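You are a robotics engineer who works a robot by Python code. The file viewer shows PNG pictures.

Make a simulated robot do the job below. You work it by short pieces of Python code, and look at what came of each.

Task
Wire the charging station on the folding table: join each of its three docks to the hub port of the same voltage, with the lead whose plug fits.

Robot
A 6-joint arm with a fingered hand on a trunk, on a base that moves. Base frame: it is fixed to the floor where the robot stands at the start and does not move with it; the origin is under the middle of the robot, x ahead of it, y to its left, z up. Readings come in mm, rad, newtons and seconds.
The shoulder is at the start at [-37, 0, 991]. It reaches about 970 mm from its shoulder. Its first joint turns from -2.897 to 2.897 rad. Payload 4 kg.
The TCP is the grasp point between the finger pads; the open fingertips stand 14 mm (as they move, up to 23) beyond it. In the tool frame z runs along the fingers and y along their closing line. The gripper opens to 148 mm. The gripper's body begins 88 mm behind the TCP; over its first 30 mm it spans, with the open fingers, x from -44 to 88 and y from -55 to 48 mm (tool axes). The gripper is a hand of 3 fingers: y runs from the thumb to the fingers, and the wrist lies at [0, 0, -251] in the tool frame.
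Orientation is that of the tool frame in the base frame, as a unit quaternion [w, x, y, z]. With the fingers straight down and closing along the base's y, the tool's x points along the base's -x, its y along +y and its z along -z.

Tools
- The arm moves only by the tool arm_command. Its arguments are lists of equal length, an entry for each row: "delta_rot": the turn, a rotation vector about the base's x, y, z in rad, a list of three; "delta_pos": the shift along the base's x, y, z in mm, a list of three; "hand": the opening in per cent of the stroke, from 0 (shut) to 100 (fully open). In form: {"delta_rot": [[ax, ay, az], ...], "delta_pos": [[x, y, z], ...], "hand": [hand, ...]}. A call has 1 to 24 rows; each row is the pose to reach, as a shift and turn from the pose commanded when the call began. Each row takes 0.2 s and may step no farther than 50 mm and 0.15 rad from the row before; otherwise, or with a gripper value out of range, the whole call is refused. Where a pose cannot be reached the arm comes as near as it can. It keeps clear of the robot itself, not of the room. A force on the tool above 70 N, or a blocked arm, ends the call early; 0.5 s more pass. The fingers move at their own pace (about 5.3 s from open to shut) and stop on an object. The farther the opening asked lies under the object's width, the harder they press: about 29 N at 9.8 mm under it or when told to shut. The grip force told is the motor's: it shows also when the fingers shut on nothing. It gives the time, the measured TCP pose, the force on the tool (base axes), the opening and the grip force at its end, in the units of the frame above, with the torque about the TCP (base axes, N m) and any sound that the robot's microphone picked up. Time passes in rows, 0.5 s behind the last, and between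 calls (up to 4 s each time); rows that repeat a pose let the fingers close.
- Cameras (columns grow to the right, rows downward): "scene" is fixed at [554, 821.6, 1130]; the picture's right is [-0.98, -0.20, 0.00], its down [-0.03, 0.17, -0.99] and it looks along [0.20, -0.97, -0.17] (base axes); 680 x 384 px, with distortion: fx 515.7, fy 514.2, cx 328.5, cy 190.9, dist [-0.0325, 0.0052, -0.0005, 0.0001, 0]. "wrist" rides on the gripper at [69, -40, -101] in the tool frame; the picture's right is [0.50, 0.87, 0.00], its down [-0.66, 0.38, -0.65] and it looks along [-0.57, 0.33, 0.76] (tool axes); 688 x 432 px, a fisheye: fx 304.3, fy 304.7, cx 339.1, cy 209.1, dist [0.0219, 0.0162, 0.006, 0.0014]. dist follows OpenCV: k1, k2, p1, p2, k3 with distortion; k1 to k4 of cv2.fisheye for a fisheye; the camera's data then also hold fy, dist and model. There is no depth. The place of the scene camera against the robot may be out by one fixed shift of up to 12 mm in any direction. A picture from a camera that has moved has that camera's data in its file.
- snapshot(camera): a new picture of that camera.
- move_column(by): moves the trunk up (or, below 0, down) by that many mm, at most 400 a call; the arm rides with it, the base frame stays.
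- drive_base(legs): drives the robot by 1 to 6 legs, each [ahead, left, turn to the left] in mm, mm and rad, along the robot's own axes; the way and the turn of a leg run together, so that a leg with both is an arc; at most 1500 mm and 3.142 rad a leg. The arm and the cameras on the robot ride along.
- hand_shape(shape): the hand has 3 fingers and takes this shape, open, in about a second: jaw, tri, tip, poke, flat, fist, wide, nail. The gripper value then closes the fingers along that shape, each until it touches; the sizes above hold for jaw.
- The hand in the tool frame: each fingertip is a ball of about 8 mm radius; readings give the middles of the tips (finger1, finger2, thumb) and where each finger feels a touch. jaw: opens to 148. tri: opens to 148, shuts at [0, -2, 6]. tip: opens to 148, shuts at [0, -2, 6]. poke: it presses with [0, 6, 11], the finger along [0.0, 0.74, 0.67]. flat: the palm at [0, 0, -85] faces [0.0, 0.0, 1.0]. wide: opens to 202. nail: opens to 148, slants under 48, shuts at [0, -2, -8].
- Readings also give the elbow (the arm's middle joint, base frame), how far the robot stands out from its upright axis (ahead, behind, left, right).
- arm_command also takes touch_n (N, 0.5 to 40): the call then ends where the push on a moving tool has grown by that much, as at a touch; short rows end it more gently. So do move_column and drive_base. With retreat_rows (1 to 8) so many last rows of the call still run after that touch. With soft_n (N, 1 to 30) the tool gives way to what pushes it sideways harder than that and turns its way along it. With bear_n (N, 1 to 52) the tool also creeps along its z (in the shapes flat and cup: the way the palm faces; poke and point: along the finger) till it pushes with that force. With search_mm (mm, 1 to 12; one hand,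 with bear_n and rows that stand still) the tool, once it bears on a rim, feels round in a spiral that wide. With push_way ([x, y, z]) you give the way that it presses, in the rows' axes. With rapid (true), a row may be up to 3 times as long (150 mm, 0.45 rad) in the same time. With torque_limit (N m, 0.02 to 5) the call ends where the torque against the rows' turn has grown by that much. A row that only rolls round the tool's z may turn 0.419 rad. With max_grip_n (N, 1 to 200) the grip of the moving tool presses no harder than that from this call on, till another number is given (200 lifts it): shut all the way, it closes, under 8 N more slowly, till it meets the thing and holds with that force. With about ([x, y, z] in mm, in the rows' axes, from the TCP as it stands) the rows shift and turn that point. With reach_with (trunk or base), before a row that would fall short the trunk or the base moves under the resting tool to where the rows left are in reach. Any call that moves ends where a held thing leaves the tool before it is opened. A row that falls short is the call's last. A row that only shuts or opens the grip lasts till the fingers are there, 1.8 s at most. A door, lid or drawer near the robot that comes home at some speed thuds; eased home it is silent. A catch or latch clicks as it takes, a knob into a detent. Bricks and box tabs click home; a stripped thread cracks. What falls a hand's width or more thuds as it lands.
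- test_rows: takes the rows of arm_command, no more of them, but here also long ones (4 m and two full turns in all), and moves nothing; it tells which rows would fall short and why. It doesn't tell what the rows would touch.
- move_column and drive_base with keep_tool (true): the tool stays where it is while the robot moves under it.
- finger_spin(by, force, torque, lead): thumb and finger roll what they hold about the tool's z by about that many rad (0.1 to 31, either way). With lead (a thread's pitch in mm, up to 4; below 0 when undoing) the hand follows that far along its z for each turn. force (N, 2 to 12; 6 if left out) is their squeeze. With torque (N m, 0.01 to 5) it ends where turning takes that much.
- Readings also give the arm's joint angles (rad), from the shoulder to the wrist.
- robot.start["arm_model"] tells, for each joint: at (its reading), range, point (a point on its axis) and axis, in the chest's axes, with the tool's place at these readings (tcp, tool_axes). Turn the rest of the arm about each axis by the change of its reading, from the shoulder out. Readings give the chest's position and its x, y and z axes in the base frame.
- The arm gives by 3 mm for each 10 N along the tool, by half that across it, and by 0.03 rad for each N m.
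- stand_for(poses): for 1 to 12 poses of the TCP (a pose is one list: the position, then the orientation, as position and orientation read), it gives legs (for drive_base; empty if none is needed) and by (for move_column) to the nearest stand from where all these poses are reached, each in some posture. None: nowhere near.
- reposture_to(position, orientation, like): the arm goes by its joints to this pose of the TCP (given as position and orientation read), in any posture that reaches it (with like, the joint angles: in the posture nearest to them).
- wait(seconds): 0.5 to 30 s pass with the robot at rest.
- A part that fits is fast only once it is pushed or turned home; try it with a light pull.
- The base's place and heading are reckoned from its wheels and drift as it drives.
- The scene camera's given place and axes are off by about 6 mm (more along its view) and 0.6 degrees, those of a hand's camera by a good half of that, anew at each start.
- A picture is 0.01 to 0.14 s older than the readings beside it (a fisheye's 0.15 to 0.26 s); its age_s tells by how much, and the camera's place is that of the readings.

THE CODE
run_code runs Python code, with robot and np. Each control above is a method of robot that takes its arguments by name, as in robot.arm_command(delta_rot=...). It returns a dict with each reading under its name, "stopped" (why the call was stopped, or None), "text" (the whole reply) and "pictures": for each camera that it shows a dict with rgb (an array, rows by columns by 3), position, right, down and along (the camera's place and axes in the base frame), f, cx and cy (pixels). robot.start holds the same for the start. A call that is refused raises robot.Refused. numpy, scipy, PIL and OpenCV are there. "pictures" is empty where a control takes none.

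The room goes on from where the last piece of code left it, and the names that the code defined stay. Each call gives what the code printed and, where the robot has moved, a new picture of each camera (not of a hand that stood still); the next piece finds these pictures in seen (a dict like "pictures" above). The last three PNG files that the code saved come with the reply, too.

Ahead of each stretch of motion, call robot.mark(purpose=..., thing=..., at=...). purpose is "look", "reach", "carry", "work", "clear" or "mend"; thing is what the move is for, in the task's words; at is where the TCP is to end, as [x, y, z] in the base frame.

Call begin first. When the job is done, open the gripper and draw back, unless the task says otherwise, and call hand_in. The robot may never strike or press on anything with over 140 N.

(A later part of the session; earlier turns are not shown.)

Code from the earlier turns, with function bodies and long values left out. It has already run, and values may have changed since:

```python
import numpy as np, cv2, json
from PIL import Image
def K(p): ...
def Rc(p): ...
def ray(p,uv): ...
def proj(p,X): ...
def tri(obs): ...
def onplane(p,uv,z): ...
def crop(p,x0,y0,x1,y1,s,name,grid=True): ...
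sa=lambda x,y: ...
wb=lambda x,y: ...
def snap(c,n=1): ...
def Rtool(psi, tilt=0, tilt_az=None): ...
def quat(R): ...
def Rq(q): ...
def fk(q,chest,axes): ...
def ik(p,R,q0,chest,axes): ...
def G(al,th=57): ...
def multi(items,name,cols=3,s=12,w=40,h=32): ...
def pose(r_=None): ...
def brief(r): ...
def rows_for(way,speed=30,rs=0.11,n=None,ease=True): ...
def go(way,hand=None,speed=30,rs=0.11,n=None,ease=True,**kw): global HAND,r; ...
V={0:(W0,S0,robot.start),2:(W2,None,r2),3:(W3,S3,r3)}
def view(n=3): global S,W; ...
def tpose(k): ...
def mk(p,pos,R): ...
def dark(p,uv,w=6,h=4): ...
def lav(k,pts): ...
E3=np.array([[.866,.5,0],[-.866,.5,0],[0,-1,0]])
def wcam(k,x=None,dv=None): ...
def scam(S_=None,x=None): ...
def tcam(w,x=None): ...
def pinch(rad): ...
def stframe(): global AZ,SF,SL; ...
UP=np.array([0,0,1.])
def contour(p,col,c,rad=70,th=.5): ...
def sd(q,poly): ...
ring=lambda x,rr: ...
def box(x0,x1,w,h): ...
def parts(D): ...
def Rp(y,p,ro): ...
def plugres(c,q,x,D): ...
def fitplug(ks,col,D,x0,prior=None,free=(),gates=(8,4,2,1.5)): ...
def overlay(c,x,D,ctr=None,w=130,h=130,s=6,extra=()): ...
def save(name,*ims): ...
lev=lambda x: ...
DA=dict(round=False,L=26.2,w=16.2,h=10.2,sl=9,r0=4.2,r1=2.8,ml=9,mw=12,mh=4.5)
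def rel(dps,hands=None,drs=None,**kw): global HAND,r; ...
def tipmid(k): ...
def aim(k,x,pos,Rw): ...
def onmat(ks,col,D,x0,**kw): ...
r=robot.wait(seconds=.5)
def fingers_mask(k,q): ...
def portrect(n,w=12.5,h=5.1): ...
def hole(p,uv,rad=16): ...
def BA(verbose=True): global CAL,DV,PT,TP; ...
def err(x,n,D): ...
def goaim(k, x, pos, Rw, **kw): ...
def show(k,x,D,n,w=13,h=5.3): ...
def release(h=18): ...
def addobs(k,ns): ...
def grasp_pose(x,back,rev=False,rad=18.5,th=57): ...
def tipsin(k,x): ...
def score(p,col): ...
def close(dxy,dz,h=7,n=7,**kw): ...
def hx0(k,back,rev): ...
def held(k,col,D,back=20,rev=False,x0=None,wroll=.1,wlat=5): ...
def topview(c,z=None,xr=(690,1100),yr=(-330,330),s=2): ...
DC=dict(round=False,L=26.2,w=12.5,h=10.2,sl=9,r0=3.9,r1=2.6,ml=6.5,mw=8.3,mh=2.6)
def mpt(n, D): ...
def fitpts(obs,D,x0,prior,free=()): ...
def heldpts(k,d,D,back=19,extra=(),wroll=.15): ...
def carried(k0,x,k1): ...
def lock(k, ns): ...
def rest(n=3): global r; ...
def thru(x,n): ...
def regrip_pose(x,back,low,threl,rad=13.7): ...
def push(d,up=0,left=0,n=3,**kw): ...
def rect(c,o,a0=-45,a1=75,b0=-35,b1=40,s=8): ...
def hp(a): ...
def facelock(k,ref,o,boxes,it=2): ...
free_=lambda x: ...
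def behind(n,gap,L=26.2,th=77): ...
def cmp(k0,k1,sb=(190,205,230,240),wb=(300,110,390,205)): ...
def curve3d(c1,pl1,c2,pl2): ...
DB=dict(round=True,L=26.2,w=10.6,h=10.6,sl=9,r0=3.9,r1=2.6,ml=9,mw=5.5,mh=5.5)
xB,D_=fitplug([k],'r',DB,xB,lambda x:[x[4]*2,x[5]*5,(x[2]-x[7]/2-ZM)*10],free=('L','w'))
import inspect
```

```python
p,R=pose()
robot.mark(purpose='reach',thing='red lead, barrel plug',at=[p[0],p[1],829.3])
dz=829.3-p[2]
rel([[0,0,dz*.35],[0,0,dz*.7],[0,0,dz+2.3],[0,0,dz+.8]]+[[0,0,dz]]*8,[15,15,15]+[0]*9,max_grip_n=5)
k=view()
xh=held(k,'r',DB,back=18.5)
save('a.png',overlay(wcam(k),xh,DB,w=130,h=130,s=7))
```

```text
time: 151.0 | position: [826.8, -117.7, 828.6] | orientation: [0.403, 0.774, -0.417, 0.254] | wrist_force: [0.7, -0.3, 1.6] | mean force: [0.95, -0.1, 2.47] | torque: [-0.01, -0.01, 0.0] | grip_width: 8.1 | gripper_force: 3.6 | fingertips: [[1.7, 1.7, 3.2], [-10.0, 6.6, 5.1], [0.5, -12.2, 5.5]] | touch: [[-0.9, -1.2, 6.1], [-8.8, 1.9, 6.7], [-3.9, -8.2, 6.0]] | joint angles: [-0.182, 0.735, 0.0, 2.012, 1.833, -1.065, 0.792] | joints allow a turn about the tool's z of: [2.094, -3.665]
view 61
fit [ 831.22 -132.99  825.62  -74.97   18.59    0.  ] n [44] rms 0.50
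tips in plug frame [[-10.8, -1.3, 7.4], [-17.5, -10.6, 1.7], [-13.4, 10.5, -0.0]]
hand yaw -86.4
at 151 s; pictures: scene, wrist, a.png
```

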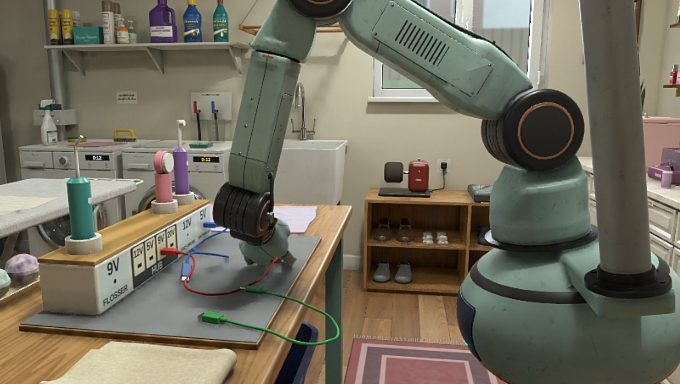

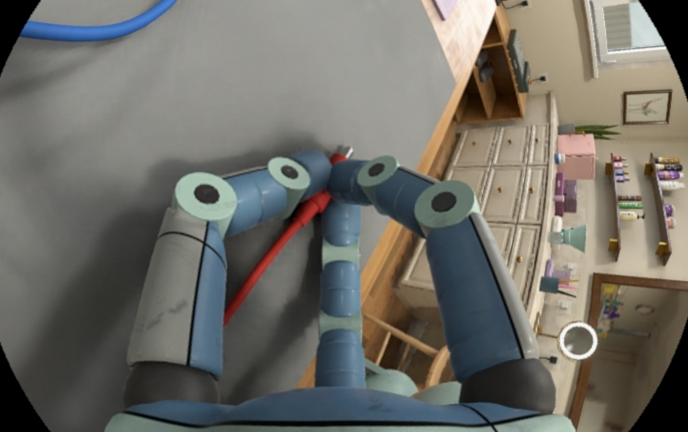

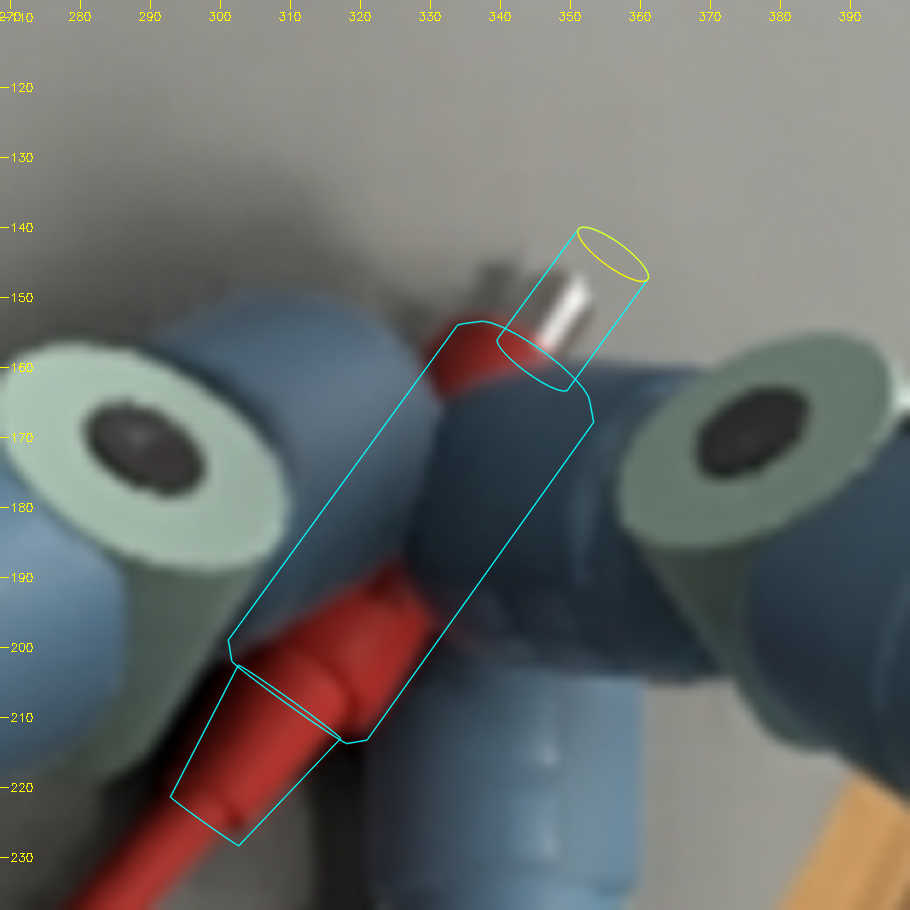

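```python
for k in [11,12,13,31,32,37,38,46,53,54,61]:
    rr=V[k][2];ft=np.array(rr['fingertips']);p,R=pose(rr)
    print(k,'sp %.1f'%np.linalg.norm(ft[1]-ft[2]),'F',rr['gripper_force'],'z',(p+ft@R.T)[:,2].round(1),ft.tolist(),rr['touch'])
k=61
x=onmat([k],'r',DB,xB);tipsin(k,x)
p,R=tipmid(k);print(((p+np.array(V[k][2]['touch'])@R.T-x[:3])@Rp(*x[3:])).round(1))
save('a.png',overlay(wcam(k),x,DB,w=130,h=130,s=7),overlay(scam(S),x,DB,w=50,h=50,s=14))
print(r['text'])
```

```text
11 sp 27.7 F 7.9 z [832.4 823.6 821.3] [[1.0, 0.6, -1.7], [-12.2, 10.0, 4.1], [-0.5, -15.1, 4.5]] [None, [-9.6, 5.2, 4.7], [-2.0, -10.0, 5.0]]
12 sp 27.9 F 8.7 z [869.2 857.7 857. ] [[3.0, 2.4, 0.2], [-13.7, 9.5, 4.4], [-0.5, -15.1, 4.5]] [None, [-11.5, 4.7, 5.0], [-3.0, -9.7, 5.2]]
13 sp 27.9 F 8.4 z [868.9 857.6 856.5] [[3.0, 2.4, 0.2], [-13.7, 9.5, 4.4], [-0.5, -15.1, 4.5]] [None, [-11.4, 4.5, 4.9], [-2.9, -9.9, 4.5]]
31 sp 24.0 F 7.9 z [830.2 822.2 822.5] [[1.4, 2.1, 5.2], [-12.9, 7.6, 5.1], [-0.8, -13.1, 4.5]] [[-2.4, -0.6, 9.1], [-9.2, 2.8, 6.1], [-2.0, -8.0, 4.8]]
32 sp 23.4 F 8.8 z [861.3 856.  855.1] [[0.0, 0.0, 4.1], [-11.0, 7.9, 5.2], [-0.8, -13.1, 4.5]] [[-3.2, -1.9, 6.0], [-8.6, 3.1, 4.9], [-2.6, -7.6, 5.4]]
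37 sp 22.7 F 9.4 z [828.8 821.6 822. ] [[1.4, 0.9, 5.0], [-12.2, 7.8, 5.3], [-0.4, -11.6, 5.4]] [[-0.3, 0.6, 10.9], [-8.8, 4.2, 5.3], [-2.9, -8.5, 5.7]]
38 sp 24.5 F 6.2 z [861.6 854.9 854.9] [[0.2, 1.3, 3.5], [-11.6, 9.1, 5.9], [0.5, -12.2, 5.8]] [[-3.4, -1.8, 7.4], [-9.1, 3.2, 6.2], [-3.5, -8.0, 4.7]]
46 sp 24.5 F 8.6 z [864.4 855.8 855.3] [[4.4, 1.5, 2.7], [-11.3, 8.6, 5.3], [0.5, -12.9, 4.9]] [[1.6, 2.1, 11.4], [-9.4, 3.3, 6.2], [-3.4, -8.0, 4.4]]
53 sp 22.4 F 20.2 z [859.9 845.9 844.9] [[8.3, 5.0, 5.0], [-10.0, 8.0, 5.9], [0.1, -12.0, 5.0]] [[4.5, 3.4, 6.1], [-8.0, 3.8, 6.0], [-2.2, -8.3, 5.5]]
54 sp 22.0 F 20.7 z [861.3 849.4 847.9] [[5.9, 4.5, 2.7], [-9.7, 8.5, 6.0], [-0.3, -11.4, 5.1]] [[2.4, 4.6, 9.8], [-7.0, 4.4, 5.7], [-2.7, -7.0, 5.0]]
61 sp 21.5 F 3.6 z [828.8 821.2 820.9] [[1.7, 1.7, 3.2], [-10.0, 6.6, 5.1], [0.5, -12.2, 5.5]] [[-0.9, -1.2, 6.1], [-8.8, 1.9, 6.7], [-3.9, -8.2, 6.0]]
fit [ 827.5  -137.78  818.    -84.56    0.04   -0.  ] n [33] rms 0.54
tips in plug frame [[-16.6, 0.8, 11.2], [-19.5, -9.1, 3.6], [-18.7, 12.4, 3.3]]
[[-16.1   2.    6.5]
 [-18.7  -4.5   1.7]
 [-19.4   6.7   1.5]]
time: 151.0
position: [826.8, -117.7, 828.6]
orientation: [0.403, 0.774, -0.417, 0.254]
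wrist_force: [0.7, -0.3, 1.6]
mean force: [0.95, -0.1, 2.47]
torque: [-0.01, -0.01, 0.0]
grip_width: 8.1
gripper_force: 3.6
shape: jaw
fingertips: [[1.7, 1.7, 3.2], [-10.0, 6.6, 5.1], [0.5, -12.2, 5.5]]
touch: [[-0.9, -1.2, 6.1], [-8.8, 1.9, 6.7], [-3.9, -8.2, 6.0]]
joint angles: [-0.182, 0.735, 0.0, 2.012, 1.833, -1.065, 0.792]
elbow: [700.9, 60.3, 1295.1]
joints allow a turn about the tool's z of: [2.094, -3.665]
trunk travel left (down, up): [-240.0, 77.0]
robot x, y, heading: [425.7, 2.7, 0.018]
stands out: [496.0, 297.0, 330.0, 260.0]
chest position: [359.1, 2.2, 1092.2]
chest axes: [[0.9869, 0.0185, -0.1605], [-0.0188, 0.9998, 0.0], [0.1605, 0.003, 0.987]]
at 151 s; pictures: a.png
```

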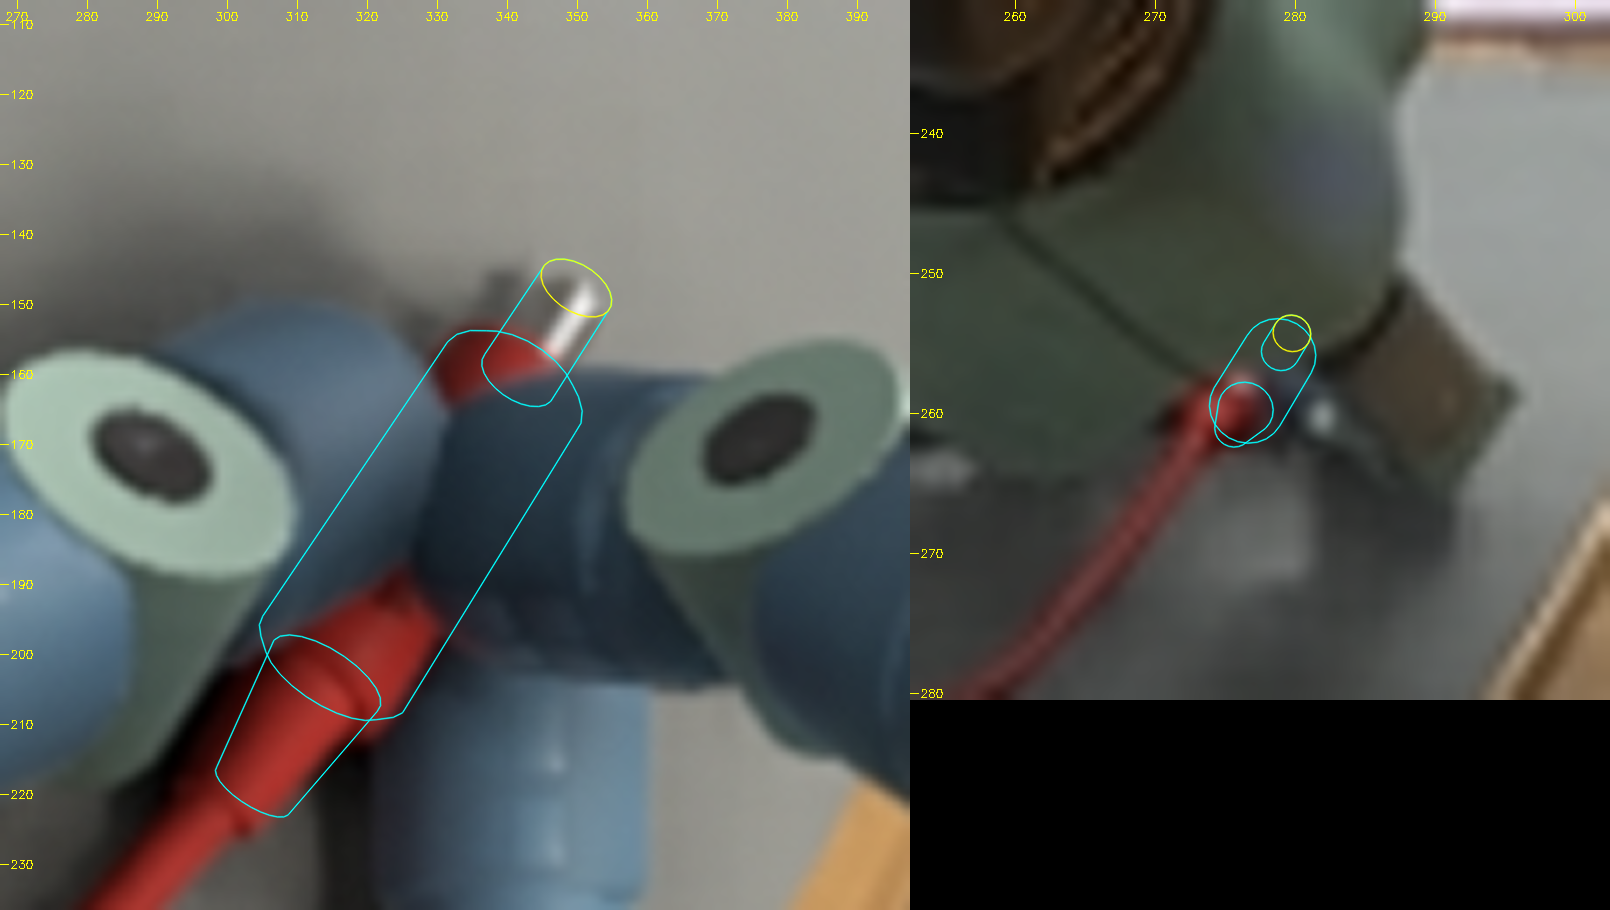

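```python
robot.mark(purpose='carry',thing='red lead, barrel plug to the 9V dock',at=(PT['d9']-SF*30+UP*11).tolist())
rel([[0,0,3],[0,0,8],[0,1,15],[0,3,23],[0,5,30],[0,5,30]])
k=view()
xh=held(k,'r',DB,back=19)
save('a.png',overlay(wcam(k),xh,DB,w=130,h=130,s=7),overlay(scam(S),xh,DB,w=50,h=50,s=14))
```

```text
time: 152.1 | position: [827.4, -113.7, 849.7] | orientation: [0.401, 0.775, -0.417, 0.254] | wrist_force: [-0.6, 0.6, -0.3] | torque: [0.01, 0.01, 0.03] | grip_width: 0.1 | gripper_force: 1.5 | fingertips: [[3.0, 3.2, 7.4], [-8.7, 5.4, 7.5], [0.2, -10.1, 7.7]] | joint angles: [-0.188, 0.681, 0.0, 2.032, 1.857, -1.077, 0.756] | joints allow a turn about the tool's z of: [2.269, -3.665] | stopped in row 4: the held thing left the tool; the commanded pose is now the measured one
view 62
fit [ 828.41 -136.8   838.28  -86.32    0.      0.  ] n [0] rms 0.00
tips in plug frame [[-14.2, -1.2, 10.7], [-19.1, -8.9, 3.0], [-18.9, 8.9, 3.0]]
hand yaw -86.3
at 152 s; pictures: scene, wrist, a.png
```

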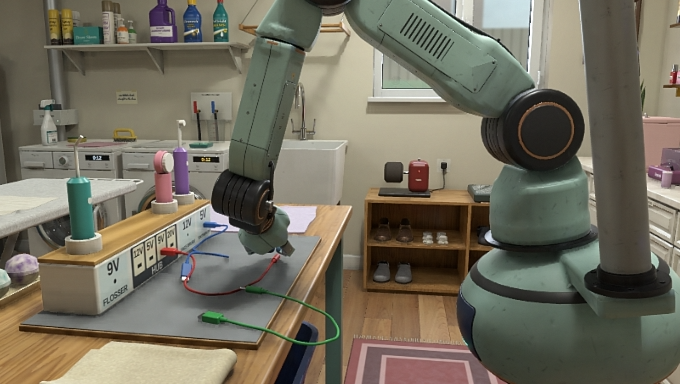

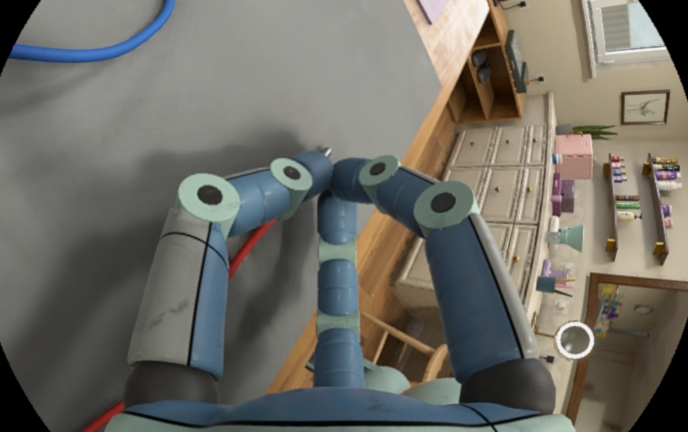

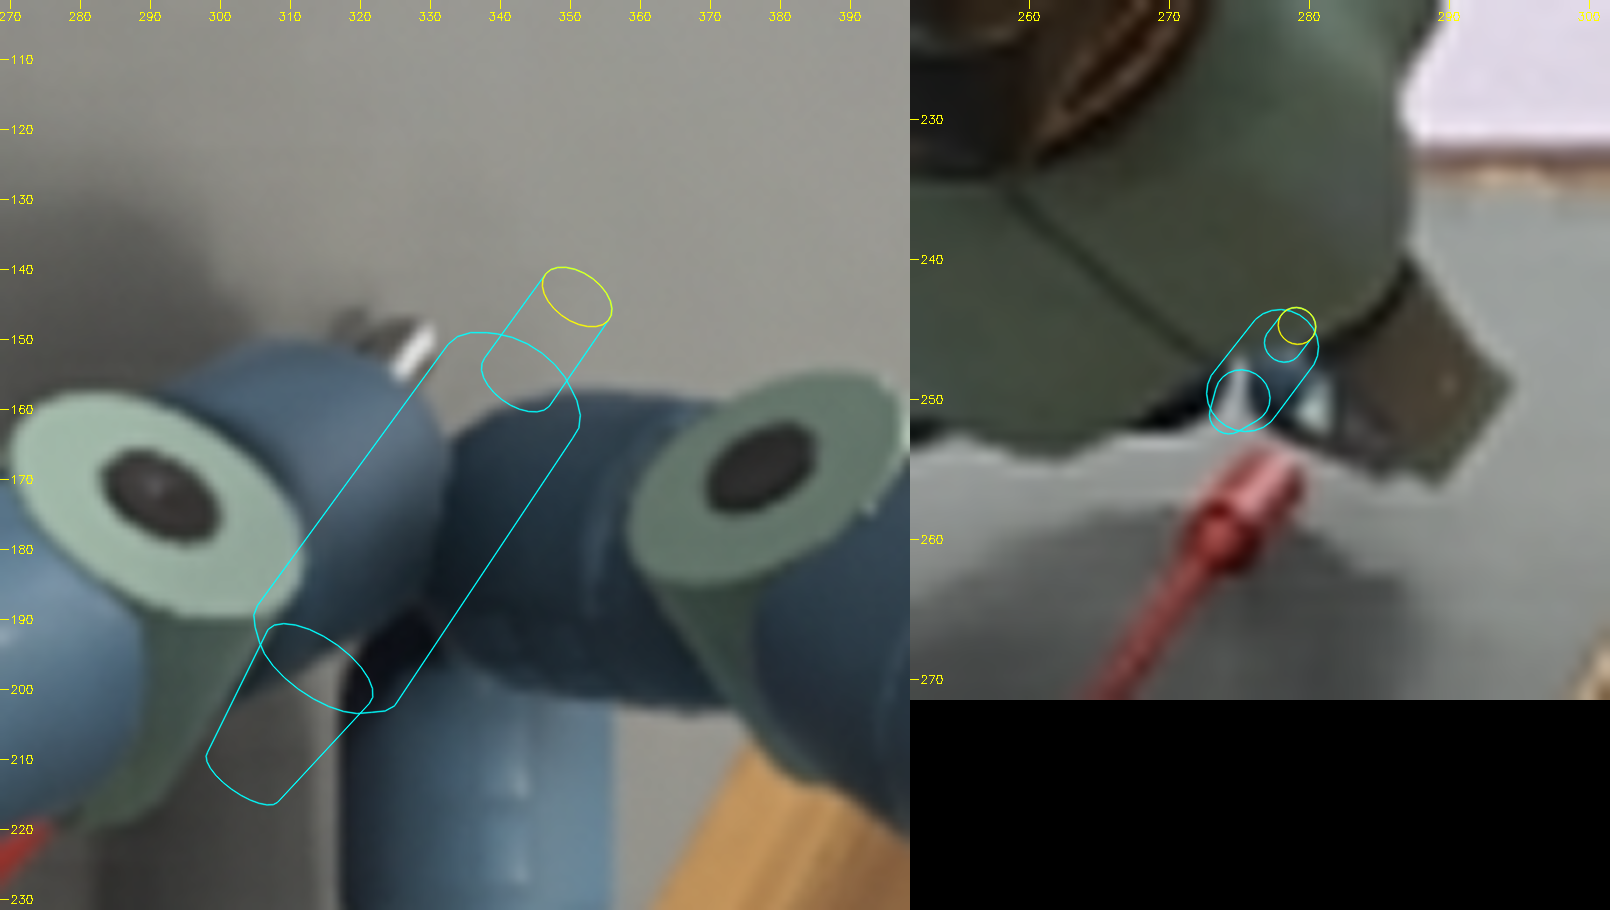

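```python
for k in sorted(V):
    rr=V[k][2]
    if 'fingertips' not in rr: continue
    ft=np.array(rr['fingertips']);p,R=pose(rr)
    rad=(ft*E3).sum(1)
    t=rr.get('touch')
    ts=None if t is None else [None if a is None else (np.round((np.array(a)-f)@R.T@Rp(np.degrees(np.arctan2(R[1,2],R[0,2])),0,0),1).tolist()) for a,f in zip(t,ft)]
    print(k,'w',rr['grip_width'],'F',rr['gripper_force'],'rad',rad.round(1),'tz',ft[:,2],'Z',(p+ft@R.T)[:,2].round(1),'Fz',rr.get('mean force',rr['wrist_force'])[2],ts)
```

```text
0 w 147.8 F 0.1 rad [81.5 81.9 81.8] tz [6.5 5.6 5.6] Z [1083.1 1084.  1084. ] Fz -0.9 None
2 w 147.8 F 0.1 rad [81.5 81.9 81.8] tz [6.5 5.6 5.6] Z [1183.9 1184.8 1184.8] Fz -0.1 None
3 w 147.8 F 0.0 rad [81.5 81.9 81.8] tz [6.5 5.6 5.6] Z [1010.2  908.   909.1] Fz 0.9 None
4 w 35.6 F 0.1 rad [25.6 26.2 25.8] tz [5.6 6.5 5.7] Z [893.1 861.2 860.6] Fz 0.0 None
5 w 31.9 F 0.0 rad [24.2 24.1 25.3] tz [5.4 6.3 5.1] Z [867.4 836.7 836.7] Fz -0.6 None
6 w 27.9 F 0.1 rad [21.7 21.9 21.2] tz [5.6 6.4 5.8] Z [849.2 821.2 821.1] Fz 0.1 [None, None, [5.4, -0.4, -8.4]]
7 w 14.1 F 15.2 rad [ 6.7 17.3 18.3] tz [6.4 6.3 5.7] Z [834.3 821.8 821.5] Fz -0.2 [None, [-1.2, 7.2, -0.2], [0.4, -8.0, -0.7]]
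8 w 0.0 F 11.6 rad [-12.5   6.    8.6] tz [-3.8  4.8  5.5] Z [841.4 846.7 843.3] Fz -0.4 None
9 w 28.4 F 0.2 rad [21.6 22.2 22.4] tz [5.6 5.9 5.9] Z [864.8 837.5 837.4] Fz -0.18 None
10 w 16.2 F 12.8 rad [ 1.1 15.5 14.1] tz [-1.2  4.7  4.9] Z [832.  824.4 821.2] Fz 0.43 [[5.1, -4.5, -7.4], [0.1, 4.6, -1.2], [1.4, -4.3, 1.9]]
11 w 15.9 F 7.9 rad [ 1.2 15.6 15.1] tz [-1.7  4.1  4.5] Z [832.4 823.6 821.3] Fz 0.11 [None, [0.4, 5.5, -0.5], [1.1, -5.2, 0.8]]
12 w 17.0 F 8.7 rad [ 3.8 16.6 15.1] tz [0.2 4.4 4.5] Z [869.2 857.7 857. ] Fz 0.1 [None, [0.2, 5.3, -0.7], [0.9, -5.9, 0.0]]
13 w 17.0 F 8.4 rad [ 3.8 16.6 15.1] tz [0.2 4.4 4.5] Z [868.9 857.6 856.5] Fz -0.6 [None, [0.1, 5.5, -0.8], [0.3, -5.7, 0.5]]
14 w 16.3 F 19.6 rad [-1.2 16.  14.1] tz [-2.5  4.9  5.1] Z [865.2 856.5 856.1] Fz -0.5 [[6.0, 1.5, -8.6], [-0.6, 4.5, -0.0], [-0.1, -4.3, 0.8]]
15 w 17.1 F 19.8 rad [-1.9 16.5 14.1] tz [-4.2  5.3  5.1] Z [865.6 854.8 856.1] Fz 2.8 [[4.5, 3.2, -9.2], [0.2, 4.5, -0.3], [0.2, -4.0, -0.2]]
16 w 16.3 F 18.2 rad [-2.  17.5 14.1] tz [-3.6  4.8  5.1] Z [864.8 855.7 855.6] Fz 0.74 [[5.9, 3.1, -8.0], [1.0, 6.6, 1.1], [-0.0, -5.2, -0.3]]
17 w 29.6 F 0.1 rad [21.4 22.  22.1] tz [5.9 5.7 4.8] Z [902.3 875.5 875.6] Fz 0.1 None
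18 w 29.6 F 0.1 rad [21.4 22.9 22.1] tz [5.9 6.1 4.8] Z [849.3 822.6 823.1] Fz 0.6 None
19 w 10.7 F 2.9 rad [ 5.9 16.1 14.8] tz [3.5 6.3 6.7] Z [834.  824.8 821.7] Fz 1.12 [None, [-1.6, 7.6, -1.2], [0.8, -6.3, -1.3]]
20 w 9.2 F 0.3 rad [ 9.8 15.9 15.2] tz [5.4 7.5 6.7] Z [837.3 823.1 822.4] Fz -0.1 [None, [-0.9, 5.2, 0.2], [-0.2, -6.4, -0.5]]
21 w 27.4 F 0.2 rad [22.5 21.9 22.2] tz [5.8 5.8 5.9] Z [868.8 841.2 840.3] Fz -0.3 None
22 w 23.7 F 0.1 rad [20.5 20.6 20.3] tz [5.2 5.6 6.1] Z [866.7 840.3 840.3] Fz 0.2 None
23 w 8.4 F 9.0 rad [ 2.5 13.3 12.6] tz [5.  5.5 4.4] Z [829.4 822.5 822.6] Fz 2.78 [[-0.8, -1.8, -6.3], [-0.3, 6.4, 0.0], [-0.3, -4.9, -1.0]]
24 w 6.7 F 6.2 rad [ 1.1 13.4 13.9] tz [3.9 5.7 5.7] Z [984.2 978.5 976.6] Fz -0.2 [[0.7, 0.2, -5.5], [-0.9, 6.5, -0.8], [0.2, -5.3, 0.2]]
25 w 6.7 F 6.6 rad [ 1.1 13.4 13.9] tz [3.9 5.7 5.7] Z [875.1 869.3 867.5] Fz -0.6 [[0.3, 0.2, -5.6], [0.0, 6.8, 0.2], [0.1, -4.9, 0.8]]
26 w 8.3 F 6.1 rad [ 1.1 13.4 13.6] tz [3.9 5.7 5.7] Z [900.6 894.8 893.3] Fz 0.4 [[-1.3, 0.8, -5.6], [-0.3, 7.0, -1.3], [-0.0, -5.5, 0.9]]
27 w 0.7 F 0.1 rad [ 2.1 12.4 10.6] tz [6.1 6.2 5.8] Z [1033.  1026.7 1027.2] Fz -0.3 None
28 w 25.2 F 0.1 rad [20.1 19.4 20.1] tz [4.8 6.6 5.8] Z [898.  871.7 872.3] Fz -0.3 None
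29 w 25.3 F 0.2 rad [20.1 19.4 20.1] tz [4.8 6.6 5.8] Z [864.1 837.7 838.5] Fz -0.5 None
30 w 25.3 F 0.0 rad [20.1 19.4 20.1] tz [4.8 6.6 5.8] Z [847.5 821.2 821.8] Fz 0.1 None
31 w 9.3 F 7.9 rad [ 2.3 15.  13.1] tz [5.2 5.1 4.5] Z [830.2 822.2 822.5] Fz 1.15 [[0.7, 0.4, -6.0], [1.3, 6.0, 0.1], [1.1, -5.0, 1.1]]
32 w 8.8 F 8.8 rad [ 0.  13.5 13.1] tz [4.1 5.2 4.5] Z [861.3 856.  855.1] Fz 0.0 [[-0.5, 0.1, -4.2], [-0.4, 5.4, -0.1], [1.4, -5.7, 0.5]]
33 w 8.8 F 9.6 rad [ 0.  13.5 13.1] tz [4.1 5.2 4.5] Z [863.1 857.  857. ] Fz 0.4 [[-0.4, 0.2, -4.2], [-0.6, 5.2, -0.5], [1.6, -5.0, 0.6]]
34 w 1.6 F 0.1 rad [-1.1 13.8 13.5] tz [4.8 5.9 7. ] Z [860.6 856.5 855.4] Fz -0.3 None
35 w 1.6 F 0.1 rad [-1.1 13.8 13.5] tz [4.8 5.9 7. ] Z [860.6 856.5 855.4] Fz -0.3 None
36 w 23.0 F 0.0 rad [19.9 20.  20.6] tz [6.2 5.7 6.5] Z [863.9 838.4 838.4] Fz -0.4 None
37 w 7.6 F 9.4 rad [ 1.7 14.5 11.6] tz [5.  5.3 5.4] Z [828.8 821.6 822. ] Fz 3.54 [[4.1, -0.6, -4.6], [0.6, 4.8, 1.0], [-0.1, -3.9, -0.7]]
38 w 7.7 F 6.2 rad [ 0.8 14.6 12.2] tz [3.5 5.9 5.8] Z [861.6 854.9 854.9] Fz 0.2 [[0.9, 0.9, -6.0], [-0.1, 6.4, -0.8], [-1.7, -5.6, -0.6]]
39 w 7.8 F 6.8 rad [ 0.8 14.6 12.2] tz [3.5 5.9 5.8] Z [863.9 856.9 857.4] Fz -0.3 [[0.9, 1.4, -5.2], [-0.5, 7.2, -0.0], [-0.6, -5.6, 0.2]]
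40 w 7.8 F 6.8 rad [ 0.8 14.6 12.2] tz [3.5 5.9 5.8] Z [863.9 856.9 857.4] Fz -0.3 [[0.9, 1.4, -5.2], [-0.5, 7.2, -0.0], [-0.6, -5.6, 0.2]]
41 w 7.8 F 6.4 rad [ 0.8 14.1 12.2] tz [3.5 5.2 5.8] Z [863.7 855.8 857.2] Fz 0.45 [[1.4, -0.4, -6.0], [0.6, 5.2, 0.4], [-1.7, -4.7, -0.4]]
42 w 1.3 F 4.3 rad [ 1.8 12.9  9.2] tz [4.8 5.9 5.8] Z [865.5 857.5 859.8] Fz 0.49 None
43 w 24.0 F 0.0 rad [20.6 21.3 19.4] tz [5.8 5.5 6.1] Z [885.8 856.4 857.3] Fz 0.1 None
44 w 24.0 F 0.1 rad [20.6 21.3 19.4] tz [5.8 5.5 6.1] Z [867.1 837.  838.1] Fz -0.34 None
45 w 11.3 F 7.4 rad [ 7.7 14.1 12.9] tz [4.  5.3 4.9] Z [854.6 841.5 841.1] Fz 2.72 [[7.8, -5.1, -4.5], [1.3, 6.2, -1.1], [0.1, -6.3, -0.3]]
46 w 11.0 F 8.6 rad [ 4.6 14.1 12.9] tz [2.7 5.3 4.9] Z [864.4 855.8 855.3] Fz 2.63 [[4.5, -2.0, -7.7], [-0.2, 5.5, -1.4], [-0.9, -6.2, -0.2]]
47 w 11.9 F 8.1 rad [ 3.1 13.4 12.9] tz [2.4 5.3 4.9] Z [865.3 856.4 857. ] Fz 2.22 [[4.7, -0.5, -7.8], [0.8, 4.1, -0.2], [-0.5, -4.8, -1.0]]
48 w 11.9 F 8.1 rad [ 3.1 13.7 12.9] tz [2.4 6.1 4.9] Z [865.1 855.8 856.8] Fz 2.5 [[4.5, 0.0, -8.1], [-0.4, 5.7, -1.5], [-0.5, -5.3, -0.5]]
49 w 11.9 F 8.2 rad [ 4.1 15.  12.9] tz [2.5 5.  4.9] Z [864.6 855.1 855.7] Fz 4.25 [[3.2, 1.6, -8.3], [-0.2, 6.4, -1.1], [-0.3, -4.9, -0.5]]
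50 w 12.1 F 8.1 rad [ 4.1 13.8 12.9] tz [2.3 4.8 4.9] Z [865.5 856.5 856.4] Fz 4.99 [[4.6, 1.0, -7.6], [-0.6, 5.3, -1.4], [-0.3, -6.5, -0.8]]
51 w 20.9 F 0.1 rad [18.7 19.9 18.7] tz [6.2 6.  5.3] Z [881.4 854.3 854.2] Fz -0.4 None
52 w 22.1 F 0.1 rad [18.7 19.9 18.7] tz [6.2 6.  5.3] Z [865.5 838.1 838.6] Fz 0.36 None
53 w 10.2 F 20.2 rad [ 9.7 12.7 12. ] tz [5.  5.9 5. ] Z [859.9 845.9 844.9] Fz 0.72 [[-0.1, -0.5, -4.2], [-0.0, 4.6, -0.4], [0.4, -4.4, -0.3]]
54 w 10.9 F 20.7 rad [ 7.4 12.7 11.4] tz [2.7 6.  5.1] Z [861.3 849.4 847.9] Fz 5.21 [[6.0, -1.8, -4.8], [-0.2, 4.9, 0.4], [-0.1, -5.0, 0.2]]
55 w 18.2 F 0.1 rad [15.7 16.2 15.3] tz [6.3 6.4 4.8] Z [862.  838.9 839.6] Fz 0.61 None
56 w 0.0 F 14.0 rad [ 7.4 10.3  8. ] tz [5.6 7.1 6.4] Z [861.  848.  849.8] Fz 2.02 [[6.4, -1.6, -3.1], [-0.0, 4.7, 2.7], [0.9, -5.9, 2.6]]
57 w 0.0 F 14.6 rad [ 7.4 10.3  8. ] tz [5.6 7.1 6.4] Z [860.4 847.3 849.1] Fz 5.39 [[8.1, -2.2, -3.8], [-0.8, 4.4, 2.2], [1.3, -5.9, 0.9]]
58 w 0.0 F 14.2 rad [ 7.4 10.3  8. ] tz [5.6 7.1 6.4] Z [861.2 848.3 850. ] Fz 1.43 [[6.9, -3.3, -3.8], [1.0, 4.5, 3.2], [-0.2, -5.7, 1.8]]
59 w 28.3 F 0.1 rad [21.8 22.2 22.8] tz [6.3 6.6 5.9] Z [901.3 873.8 873.9] Fz 0.14 None
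60 w 21.6 F 0.1 rad [18.3 18.5 19.2] tz [6.3 5.9 6.6] Z [855.8 833.3 832.9] Fz 0.42 None
61 w 8.1 F 3.6 rad [ 2.3 12.  12.2] tz [3.2 5.1 5.5] Z [828.8 821.2 820.9] Fz 2.47 [[0.4, 1.2, -4.7], [0.6, 4.7, -1.9], [-0.6, -5.6, -1.8]]
62 w 0.1 F 1.5 rad [ 4.2 10.2 10.1] tz [7.4 7.5 7.7] Z [849.1 841.5 841.5] Fz -0.3 None
at 152 s; pictures: none, as the robot has not moved
```

```python
print(close.__code__.co_filename, behind.__code__.co_filename, release.__code__.co_filename)
for k in [7,10,11,12,19,20,23,31,37,45,61]:
    print(k,V[k][2]['time'],V[k][2]['grip_width'],V[k][2]['gripper_force'],V[k][2].get('stopped'))
save('a.png',*[crop(V[k][0],270,110,400,240,4,'/tmp/t.jpg') for k in (12,19,20)])
save('b.png',*[crop(V[k][0],150,110,520,330,4,'/tmp/t.jpg') for k in (61,)])
```

```text
code35 code78 code32
7 17.7 14.1 15.2 None
10 22.8 16.2 12.8 None
11 23.3 15.9 7.9 None
12 27.8 17.0 8.7 None
19 41.1 10.7 2.9 None
20 45.6 9.2 0.3 None
23 60.7 8.4 9.0 None
31 87.4 9.3 7.9 None
37 99.7 7.6 9.4 None
45 113.9 11.3 7.4 None
61 151.0 8.1 3.6 None
at 152 s; pictures: a.png, b.png
```

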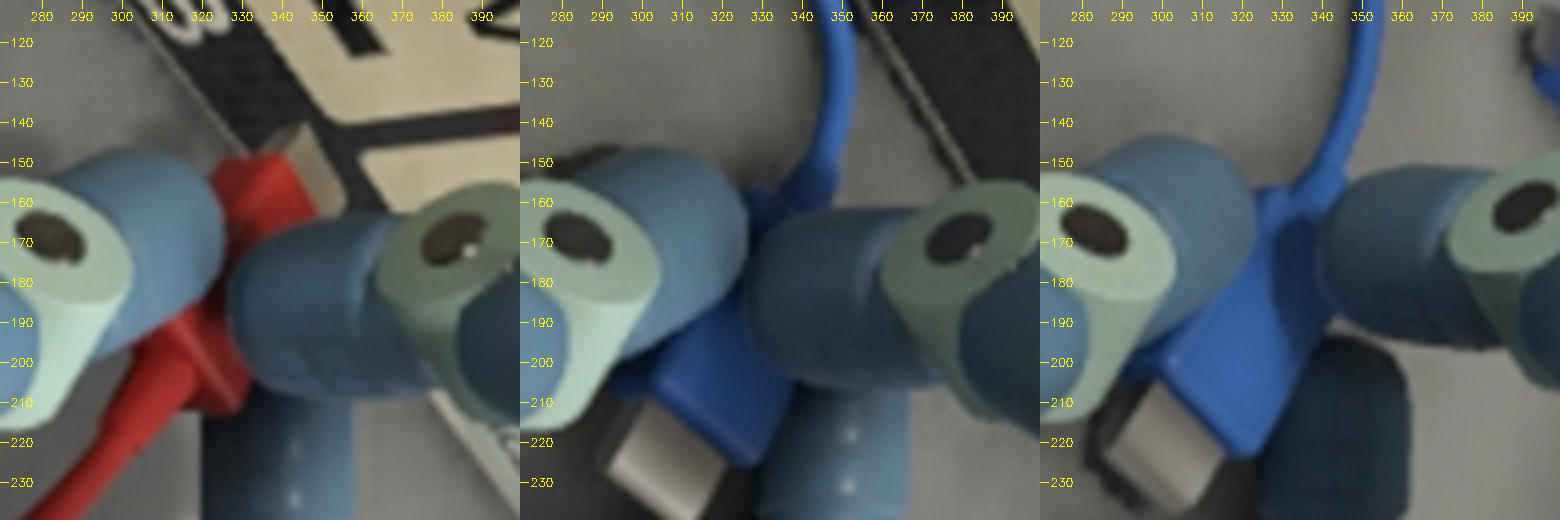

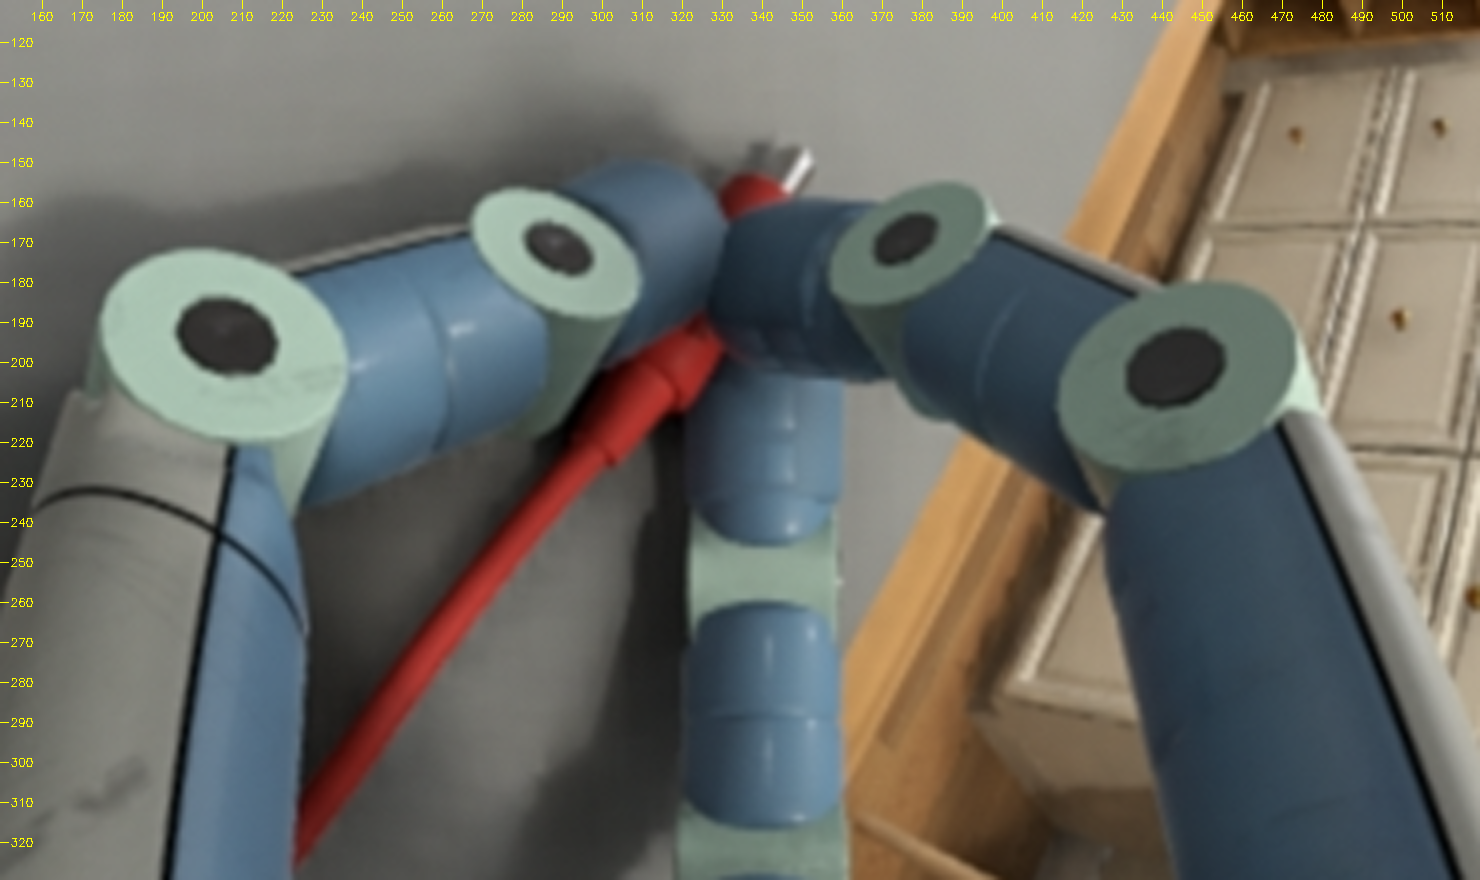

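```python
print(''.join(inspect.findsource(close)[0]))
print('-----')
print(''.join(inspect.findsource(behind)[0]))
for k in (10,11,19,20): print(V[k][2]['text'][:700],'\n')
```

```text
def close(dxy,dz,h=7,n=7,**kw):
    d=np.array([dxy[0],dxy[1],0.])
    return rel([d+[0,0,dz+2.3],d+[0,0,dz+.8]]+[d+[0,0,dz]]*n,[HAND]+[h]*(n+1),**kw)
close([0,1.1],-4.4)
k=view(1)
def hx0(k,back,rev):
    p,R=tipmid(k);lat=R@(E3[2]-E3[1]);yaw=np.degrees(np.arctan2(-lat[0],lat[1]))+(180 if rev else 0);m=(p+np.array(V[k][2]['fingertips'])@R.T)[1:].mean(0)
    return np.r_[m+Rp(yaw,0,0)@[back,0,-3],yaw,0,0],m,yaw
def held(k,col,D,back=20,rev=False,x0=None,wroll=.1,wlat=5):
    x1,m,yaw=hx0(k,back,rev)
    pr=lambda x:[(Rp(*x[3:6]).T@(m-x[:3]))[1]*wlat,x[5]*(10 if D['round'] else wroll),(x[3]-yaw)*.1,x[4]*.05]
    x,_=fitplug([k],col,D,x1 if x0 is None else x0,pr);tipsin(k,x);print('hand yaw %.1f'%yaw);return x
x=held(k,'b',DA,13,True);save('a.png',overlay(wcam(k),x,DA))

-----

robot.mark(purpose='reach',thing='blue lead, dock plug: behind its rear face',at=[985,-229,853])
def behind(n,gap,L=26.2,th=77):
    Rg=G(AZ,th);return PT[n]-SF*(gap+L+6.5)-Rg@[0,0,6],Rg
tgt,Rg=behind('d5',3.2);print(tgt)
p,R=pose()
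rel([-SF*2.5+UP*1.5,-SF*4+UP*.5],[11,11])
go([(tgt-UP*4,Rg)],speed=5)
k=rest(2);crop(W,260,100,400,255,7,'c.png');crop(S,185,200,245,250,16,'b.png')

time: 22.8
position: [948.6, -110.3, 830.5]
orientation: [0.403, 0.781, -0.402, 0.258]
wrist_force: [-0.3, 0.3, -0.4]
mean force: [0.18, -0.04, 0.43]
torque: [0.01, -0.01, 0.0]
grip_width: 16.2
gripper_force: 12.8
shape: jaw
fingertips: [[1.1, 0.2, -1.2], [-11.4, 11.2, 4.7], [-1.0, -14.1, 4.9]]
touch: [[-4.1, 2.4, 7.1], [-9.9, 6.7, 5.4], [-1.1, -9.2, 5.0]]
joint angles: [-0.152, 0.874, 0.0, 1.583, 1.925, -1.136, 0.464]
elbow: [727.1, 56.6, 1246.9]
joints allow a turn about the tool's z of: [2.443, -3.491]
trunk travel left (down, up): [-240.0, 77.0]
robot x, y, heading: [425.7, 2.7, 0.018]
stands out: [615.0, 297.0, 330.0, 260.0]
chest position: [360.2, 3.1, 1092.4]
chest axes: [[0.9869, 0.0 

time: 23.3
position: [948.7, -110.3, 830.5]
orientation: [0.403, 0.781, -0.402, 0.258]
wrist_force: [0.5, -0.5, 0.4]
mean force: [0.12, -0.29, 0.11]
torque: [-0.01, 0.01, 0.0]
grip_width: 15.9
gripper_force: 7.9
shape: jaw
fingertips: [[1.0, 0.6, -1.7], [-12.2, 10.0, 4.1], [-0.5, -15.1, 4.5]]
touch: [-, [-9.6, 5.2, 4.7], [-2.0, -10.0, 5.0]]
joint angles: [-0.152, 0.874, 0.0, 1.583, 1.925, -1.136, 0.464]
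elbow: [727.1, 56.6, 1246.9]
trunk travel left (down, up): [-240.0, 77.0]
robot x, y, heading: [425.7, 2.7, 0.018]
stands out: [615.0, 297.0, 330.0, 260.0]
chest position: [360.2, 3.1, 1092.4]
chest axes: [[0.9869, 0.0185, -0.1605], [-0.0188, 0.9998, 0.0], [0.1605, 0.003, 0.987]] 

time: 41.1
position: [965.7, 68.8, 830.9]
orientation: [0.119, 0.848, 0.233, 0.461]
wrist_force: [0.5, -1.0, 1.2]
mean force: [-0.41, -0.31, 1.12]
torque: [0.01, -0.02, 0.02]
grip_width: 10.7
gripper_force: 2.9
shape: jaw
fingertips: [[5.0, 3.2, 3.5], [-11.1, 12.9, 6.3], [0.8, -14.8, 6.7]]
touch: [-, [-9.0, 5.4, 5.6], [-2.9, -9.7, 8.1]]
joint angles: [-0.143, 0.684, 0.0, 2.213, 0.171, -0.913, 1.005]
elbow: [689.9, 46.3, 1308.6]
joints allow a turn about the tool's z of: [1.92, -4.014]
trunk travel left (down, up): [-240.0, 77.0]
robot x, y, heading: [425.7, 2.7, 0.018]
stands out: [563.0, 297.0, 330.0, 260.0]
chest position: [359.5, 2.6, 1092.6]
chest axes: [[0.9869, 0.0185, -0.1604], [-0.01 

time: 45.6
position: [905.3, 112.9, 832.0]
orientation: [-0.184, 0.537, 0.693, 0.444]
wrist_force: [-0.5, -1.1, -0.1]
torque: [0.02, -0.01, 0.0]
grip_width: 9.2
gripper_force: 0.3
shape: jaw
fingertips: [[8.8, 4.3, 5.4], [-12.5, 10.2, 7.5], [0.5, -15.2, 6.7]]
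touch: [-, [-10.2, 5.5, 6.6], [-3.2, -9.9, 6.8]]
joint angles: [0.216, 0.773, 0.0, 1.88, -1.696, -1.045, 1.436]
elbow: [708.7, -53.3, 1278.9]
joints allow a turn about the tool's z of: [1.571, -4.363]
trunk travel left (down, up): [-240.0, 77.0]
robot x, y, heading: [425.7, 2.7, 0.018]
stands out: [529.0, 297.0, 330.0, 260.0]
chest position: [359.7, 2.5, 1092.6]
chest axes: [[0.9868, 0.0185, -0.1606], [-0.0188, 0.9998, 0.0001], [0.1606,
at 152 s; pictures: none, as the robot has not moved
```

```python
p,R=pose()
tgt=np.array([827.6,-118.8,837.])
robot.mark(purpose='mend',thing='red lead, barrel plug: grip anew',at=[827.6,-118.8,829])
d=tgt-p
rel([d*.1,d*.25,d*.45,d*.7,d*.9,d,d],[15]*7,max_grip_n=7)
k=view()
xB=onmat([k],'r',DB,xB);tipsin(k,xB)
save('a.png',overlay(wcam(k),xB,DB,w=130,h=130,s=7),overlay(scam(S),xB,DB,w=50,h=50,s=14))
```

```text
time: 153.6 | position: [827.0, -119.9, 837.3] | orientation: [0.401, 0.776, -0.416, 0.253] | wrist_force: [0.2, -0.6, 0.5] | torque: [0.01, 0.02, -0.01] | grip_width: 22.4 | gripper_force: 0.0 | fingertips: [[17.2, 9.5, 5.5], [-15.9, 10.3, 6.0], [-0.8, -18.9, 6.1]] | joint angles: [-0.176, 0.71, 0.0, 2.023, 1.836, -1.066, 0.777] | joints allow a turn about the tool's z of: [2.094, -3.665]
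view 63
fit [ 829.4  -137.42  818.01  -86.99    0.02   -0.  ] n [75] rms 0.36
tips in plug frame [[-2.3, -0.7, 33.0], [-17.2, -18.0, 9.0], [-18.3, 14.9, 7.9]]
at 154 s; pictures: scene, wrist, a.png
```

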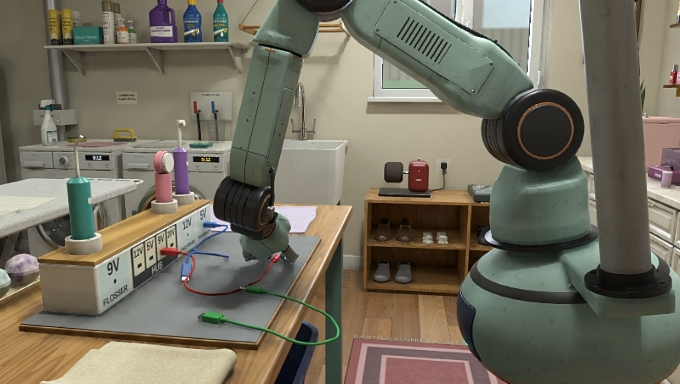

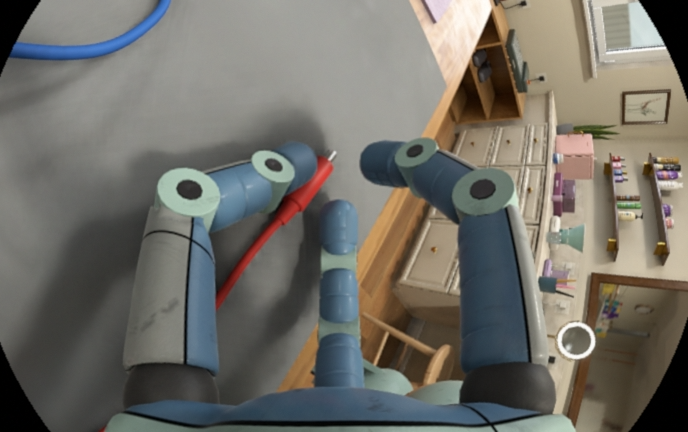

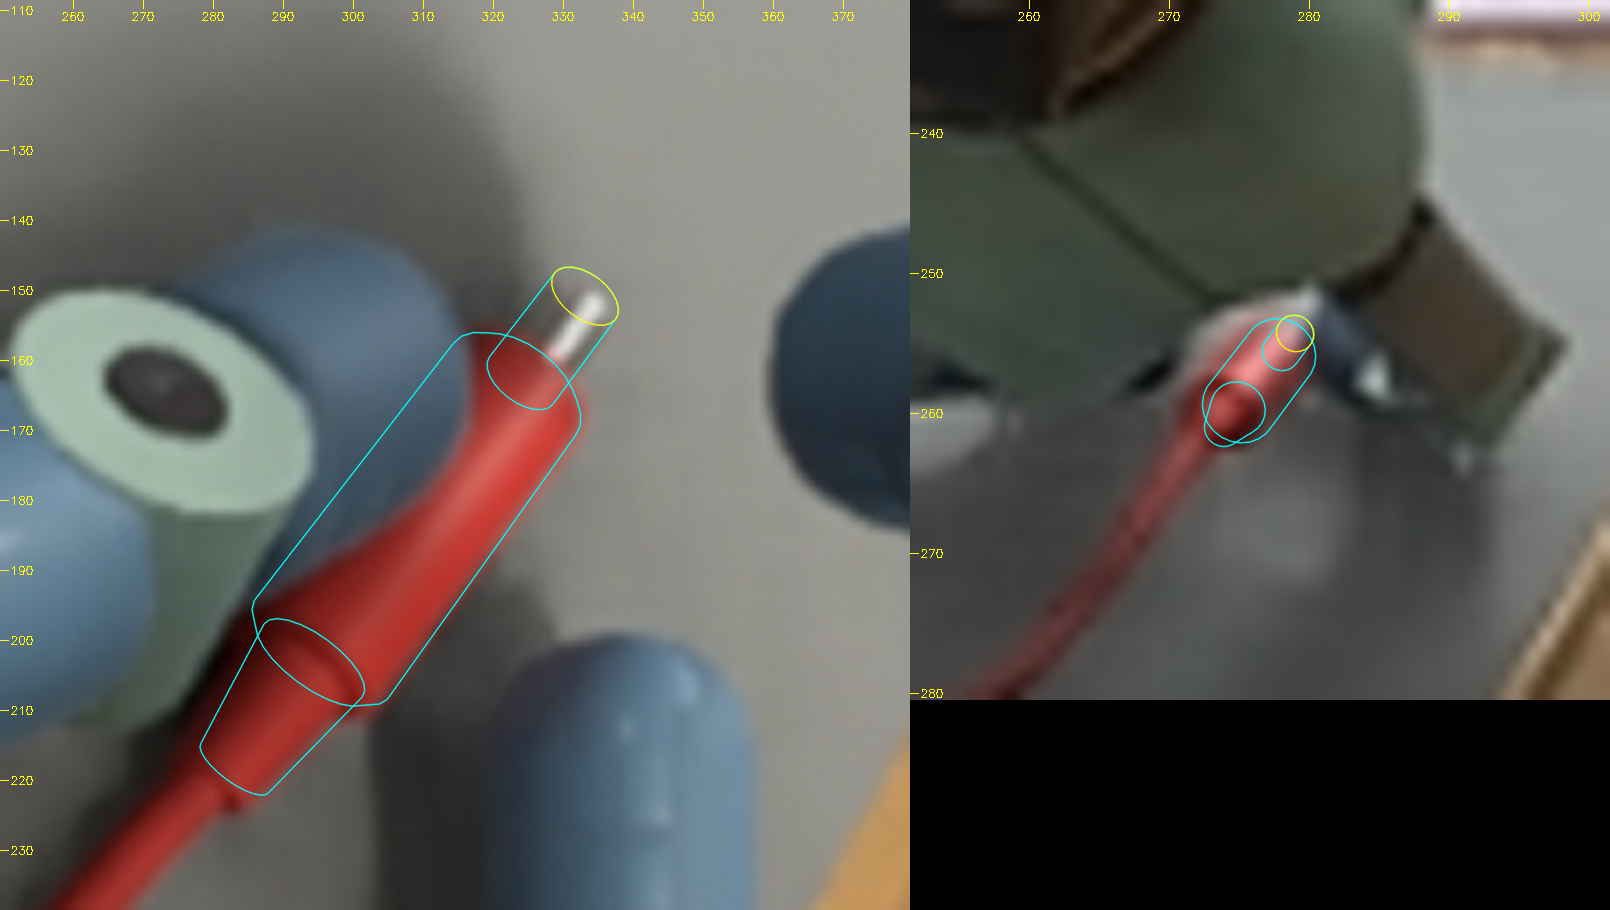

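```python
p,R=pose()
d=Rp(xB[3],0,0)@[-2.3,1.6,0];z=lambda Z:d+[0,0,Z-p[2]]
rel([z(834.5),z(832.6),z(831),z(830),z(829.4),z(829),z(829),z(829)],[15,15]+[4]*6)
k=view()
def fing(rr=None):
    rr=rr or r;ft=np.array(rr['fingertips']);p,R=pose(rr);t=rr.get('touch')
    ts=None if t is None else [None if a is None else (np.round((np.array(a)-f)@R.T@Rp(np.degrees(np.arctan2(R[1,2],R[0,2])),0,0),1).tolist()) for a,f in zip(t,ft)]
    print('w',rr['grip_width'],'F',rr['gripper_force'],'rad',(ft*E3).sum(1).round(1),'tz',ft[:,2],'Z',(p+ft@R.T)[:,2].round(1),'touch',ts)
fing()
save('a.png',overlay(wcam(k),xB,DB,w=130,h=130,s=7),overlay(scam(S),xB,DB,w=50,h=50,s=14))
```

```text
time: 155.7 | position: [827.4, -115.5, 828.7] | orientation: [0.401, 0.775, -0.417, 0.254] | wrist_force: [1.1, -0.2, 3.2] | mean force: [1.45, 0.07, 2.74] | torque: [0.0, -0.04, 0.01] | grip_width: 10.1 | gripper_force: 6.7 | fingertips: [[5.0, 1.5, 1.6], [-8.2, 7.6, 3.8], [-0.2, -10.7, 5.2]] | touch: [-, [-6.9, 2.3, 8.1], [-4.5, -6.6, 6.5]] | joint angles: [-0.182, 0.735, 0.0, 2.009, 1.834, -1.066, 0.791] | joints allow a turn about the tool's z of: [2.094, -3.665]
view 64
w 10.1 F 6.7 rad [ 5.1 10.9 10.7] tz [1.6 3.8 5.2] Z [832.1 823.8 821.3] touch [None, [2.8, 5.3, -3.6], [0.1, -5.7, -2.2]]
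at 156 s; pictures: scene, wrist, a.png
```

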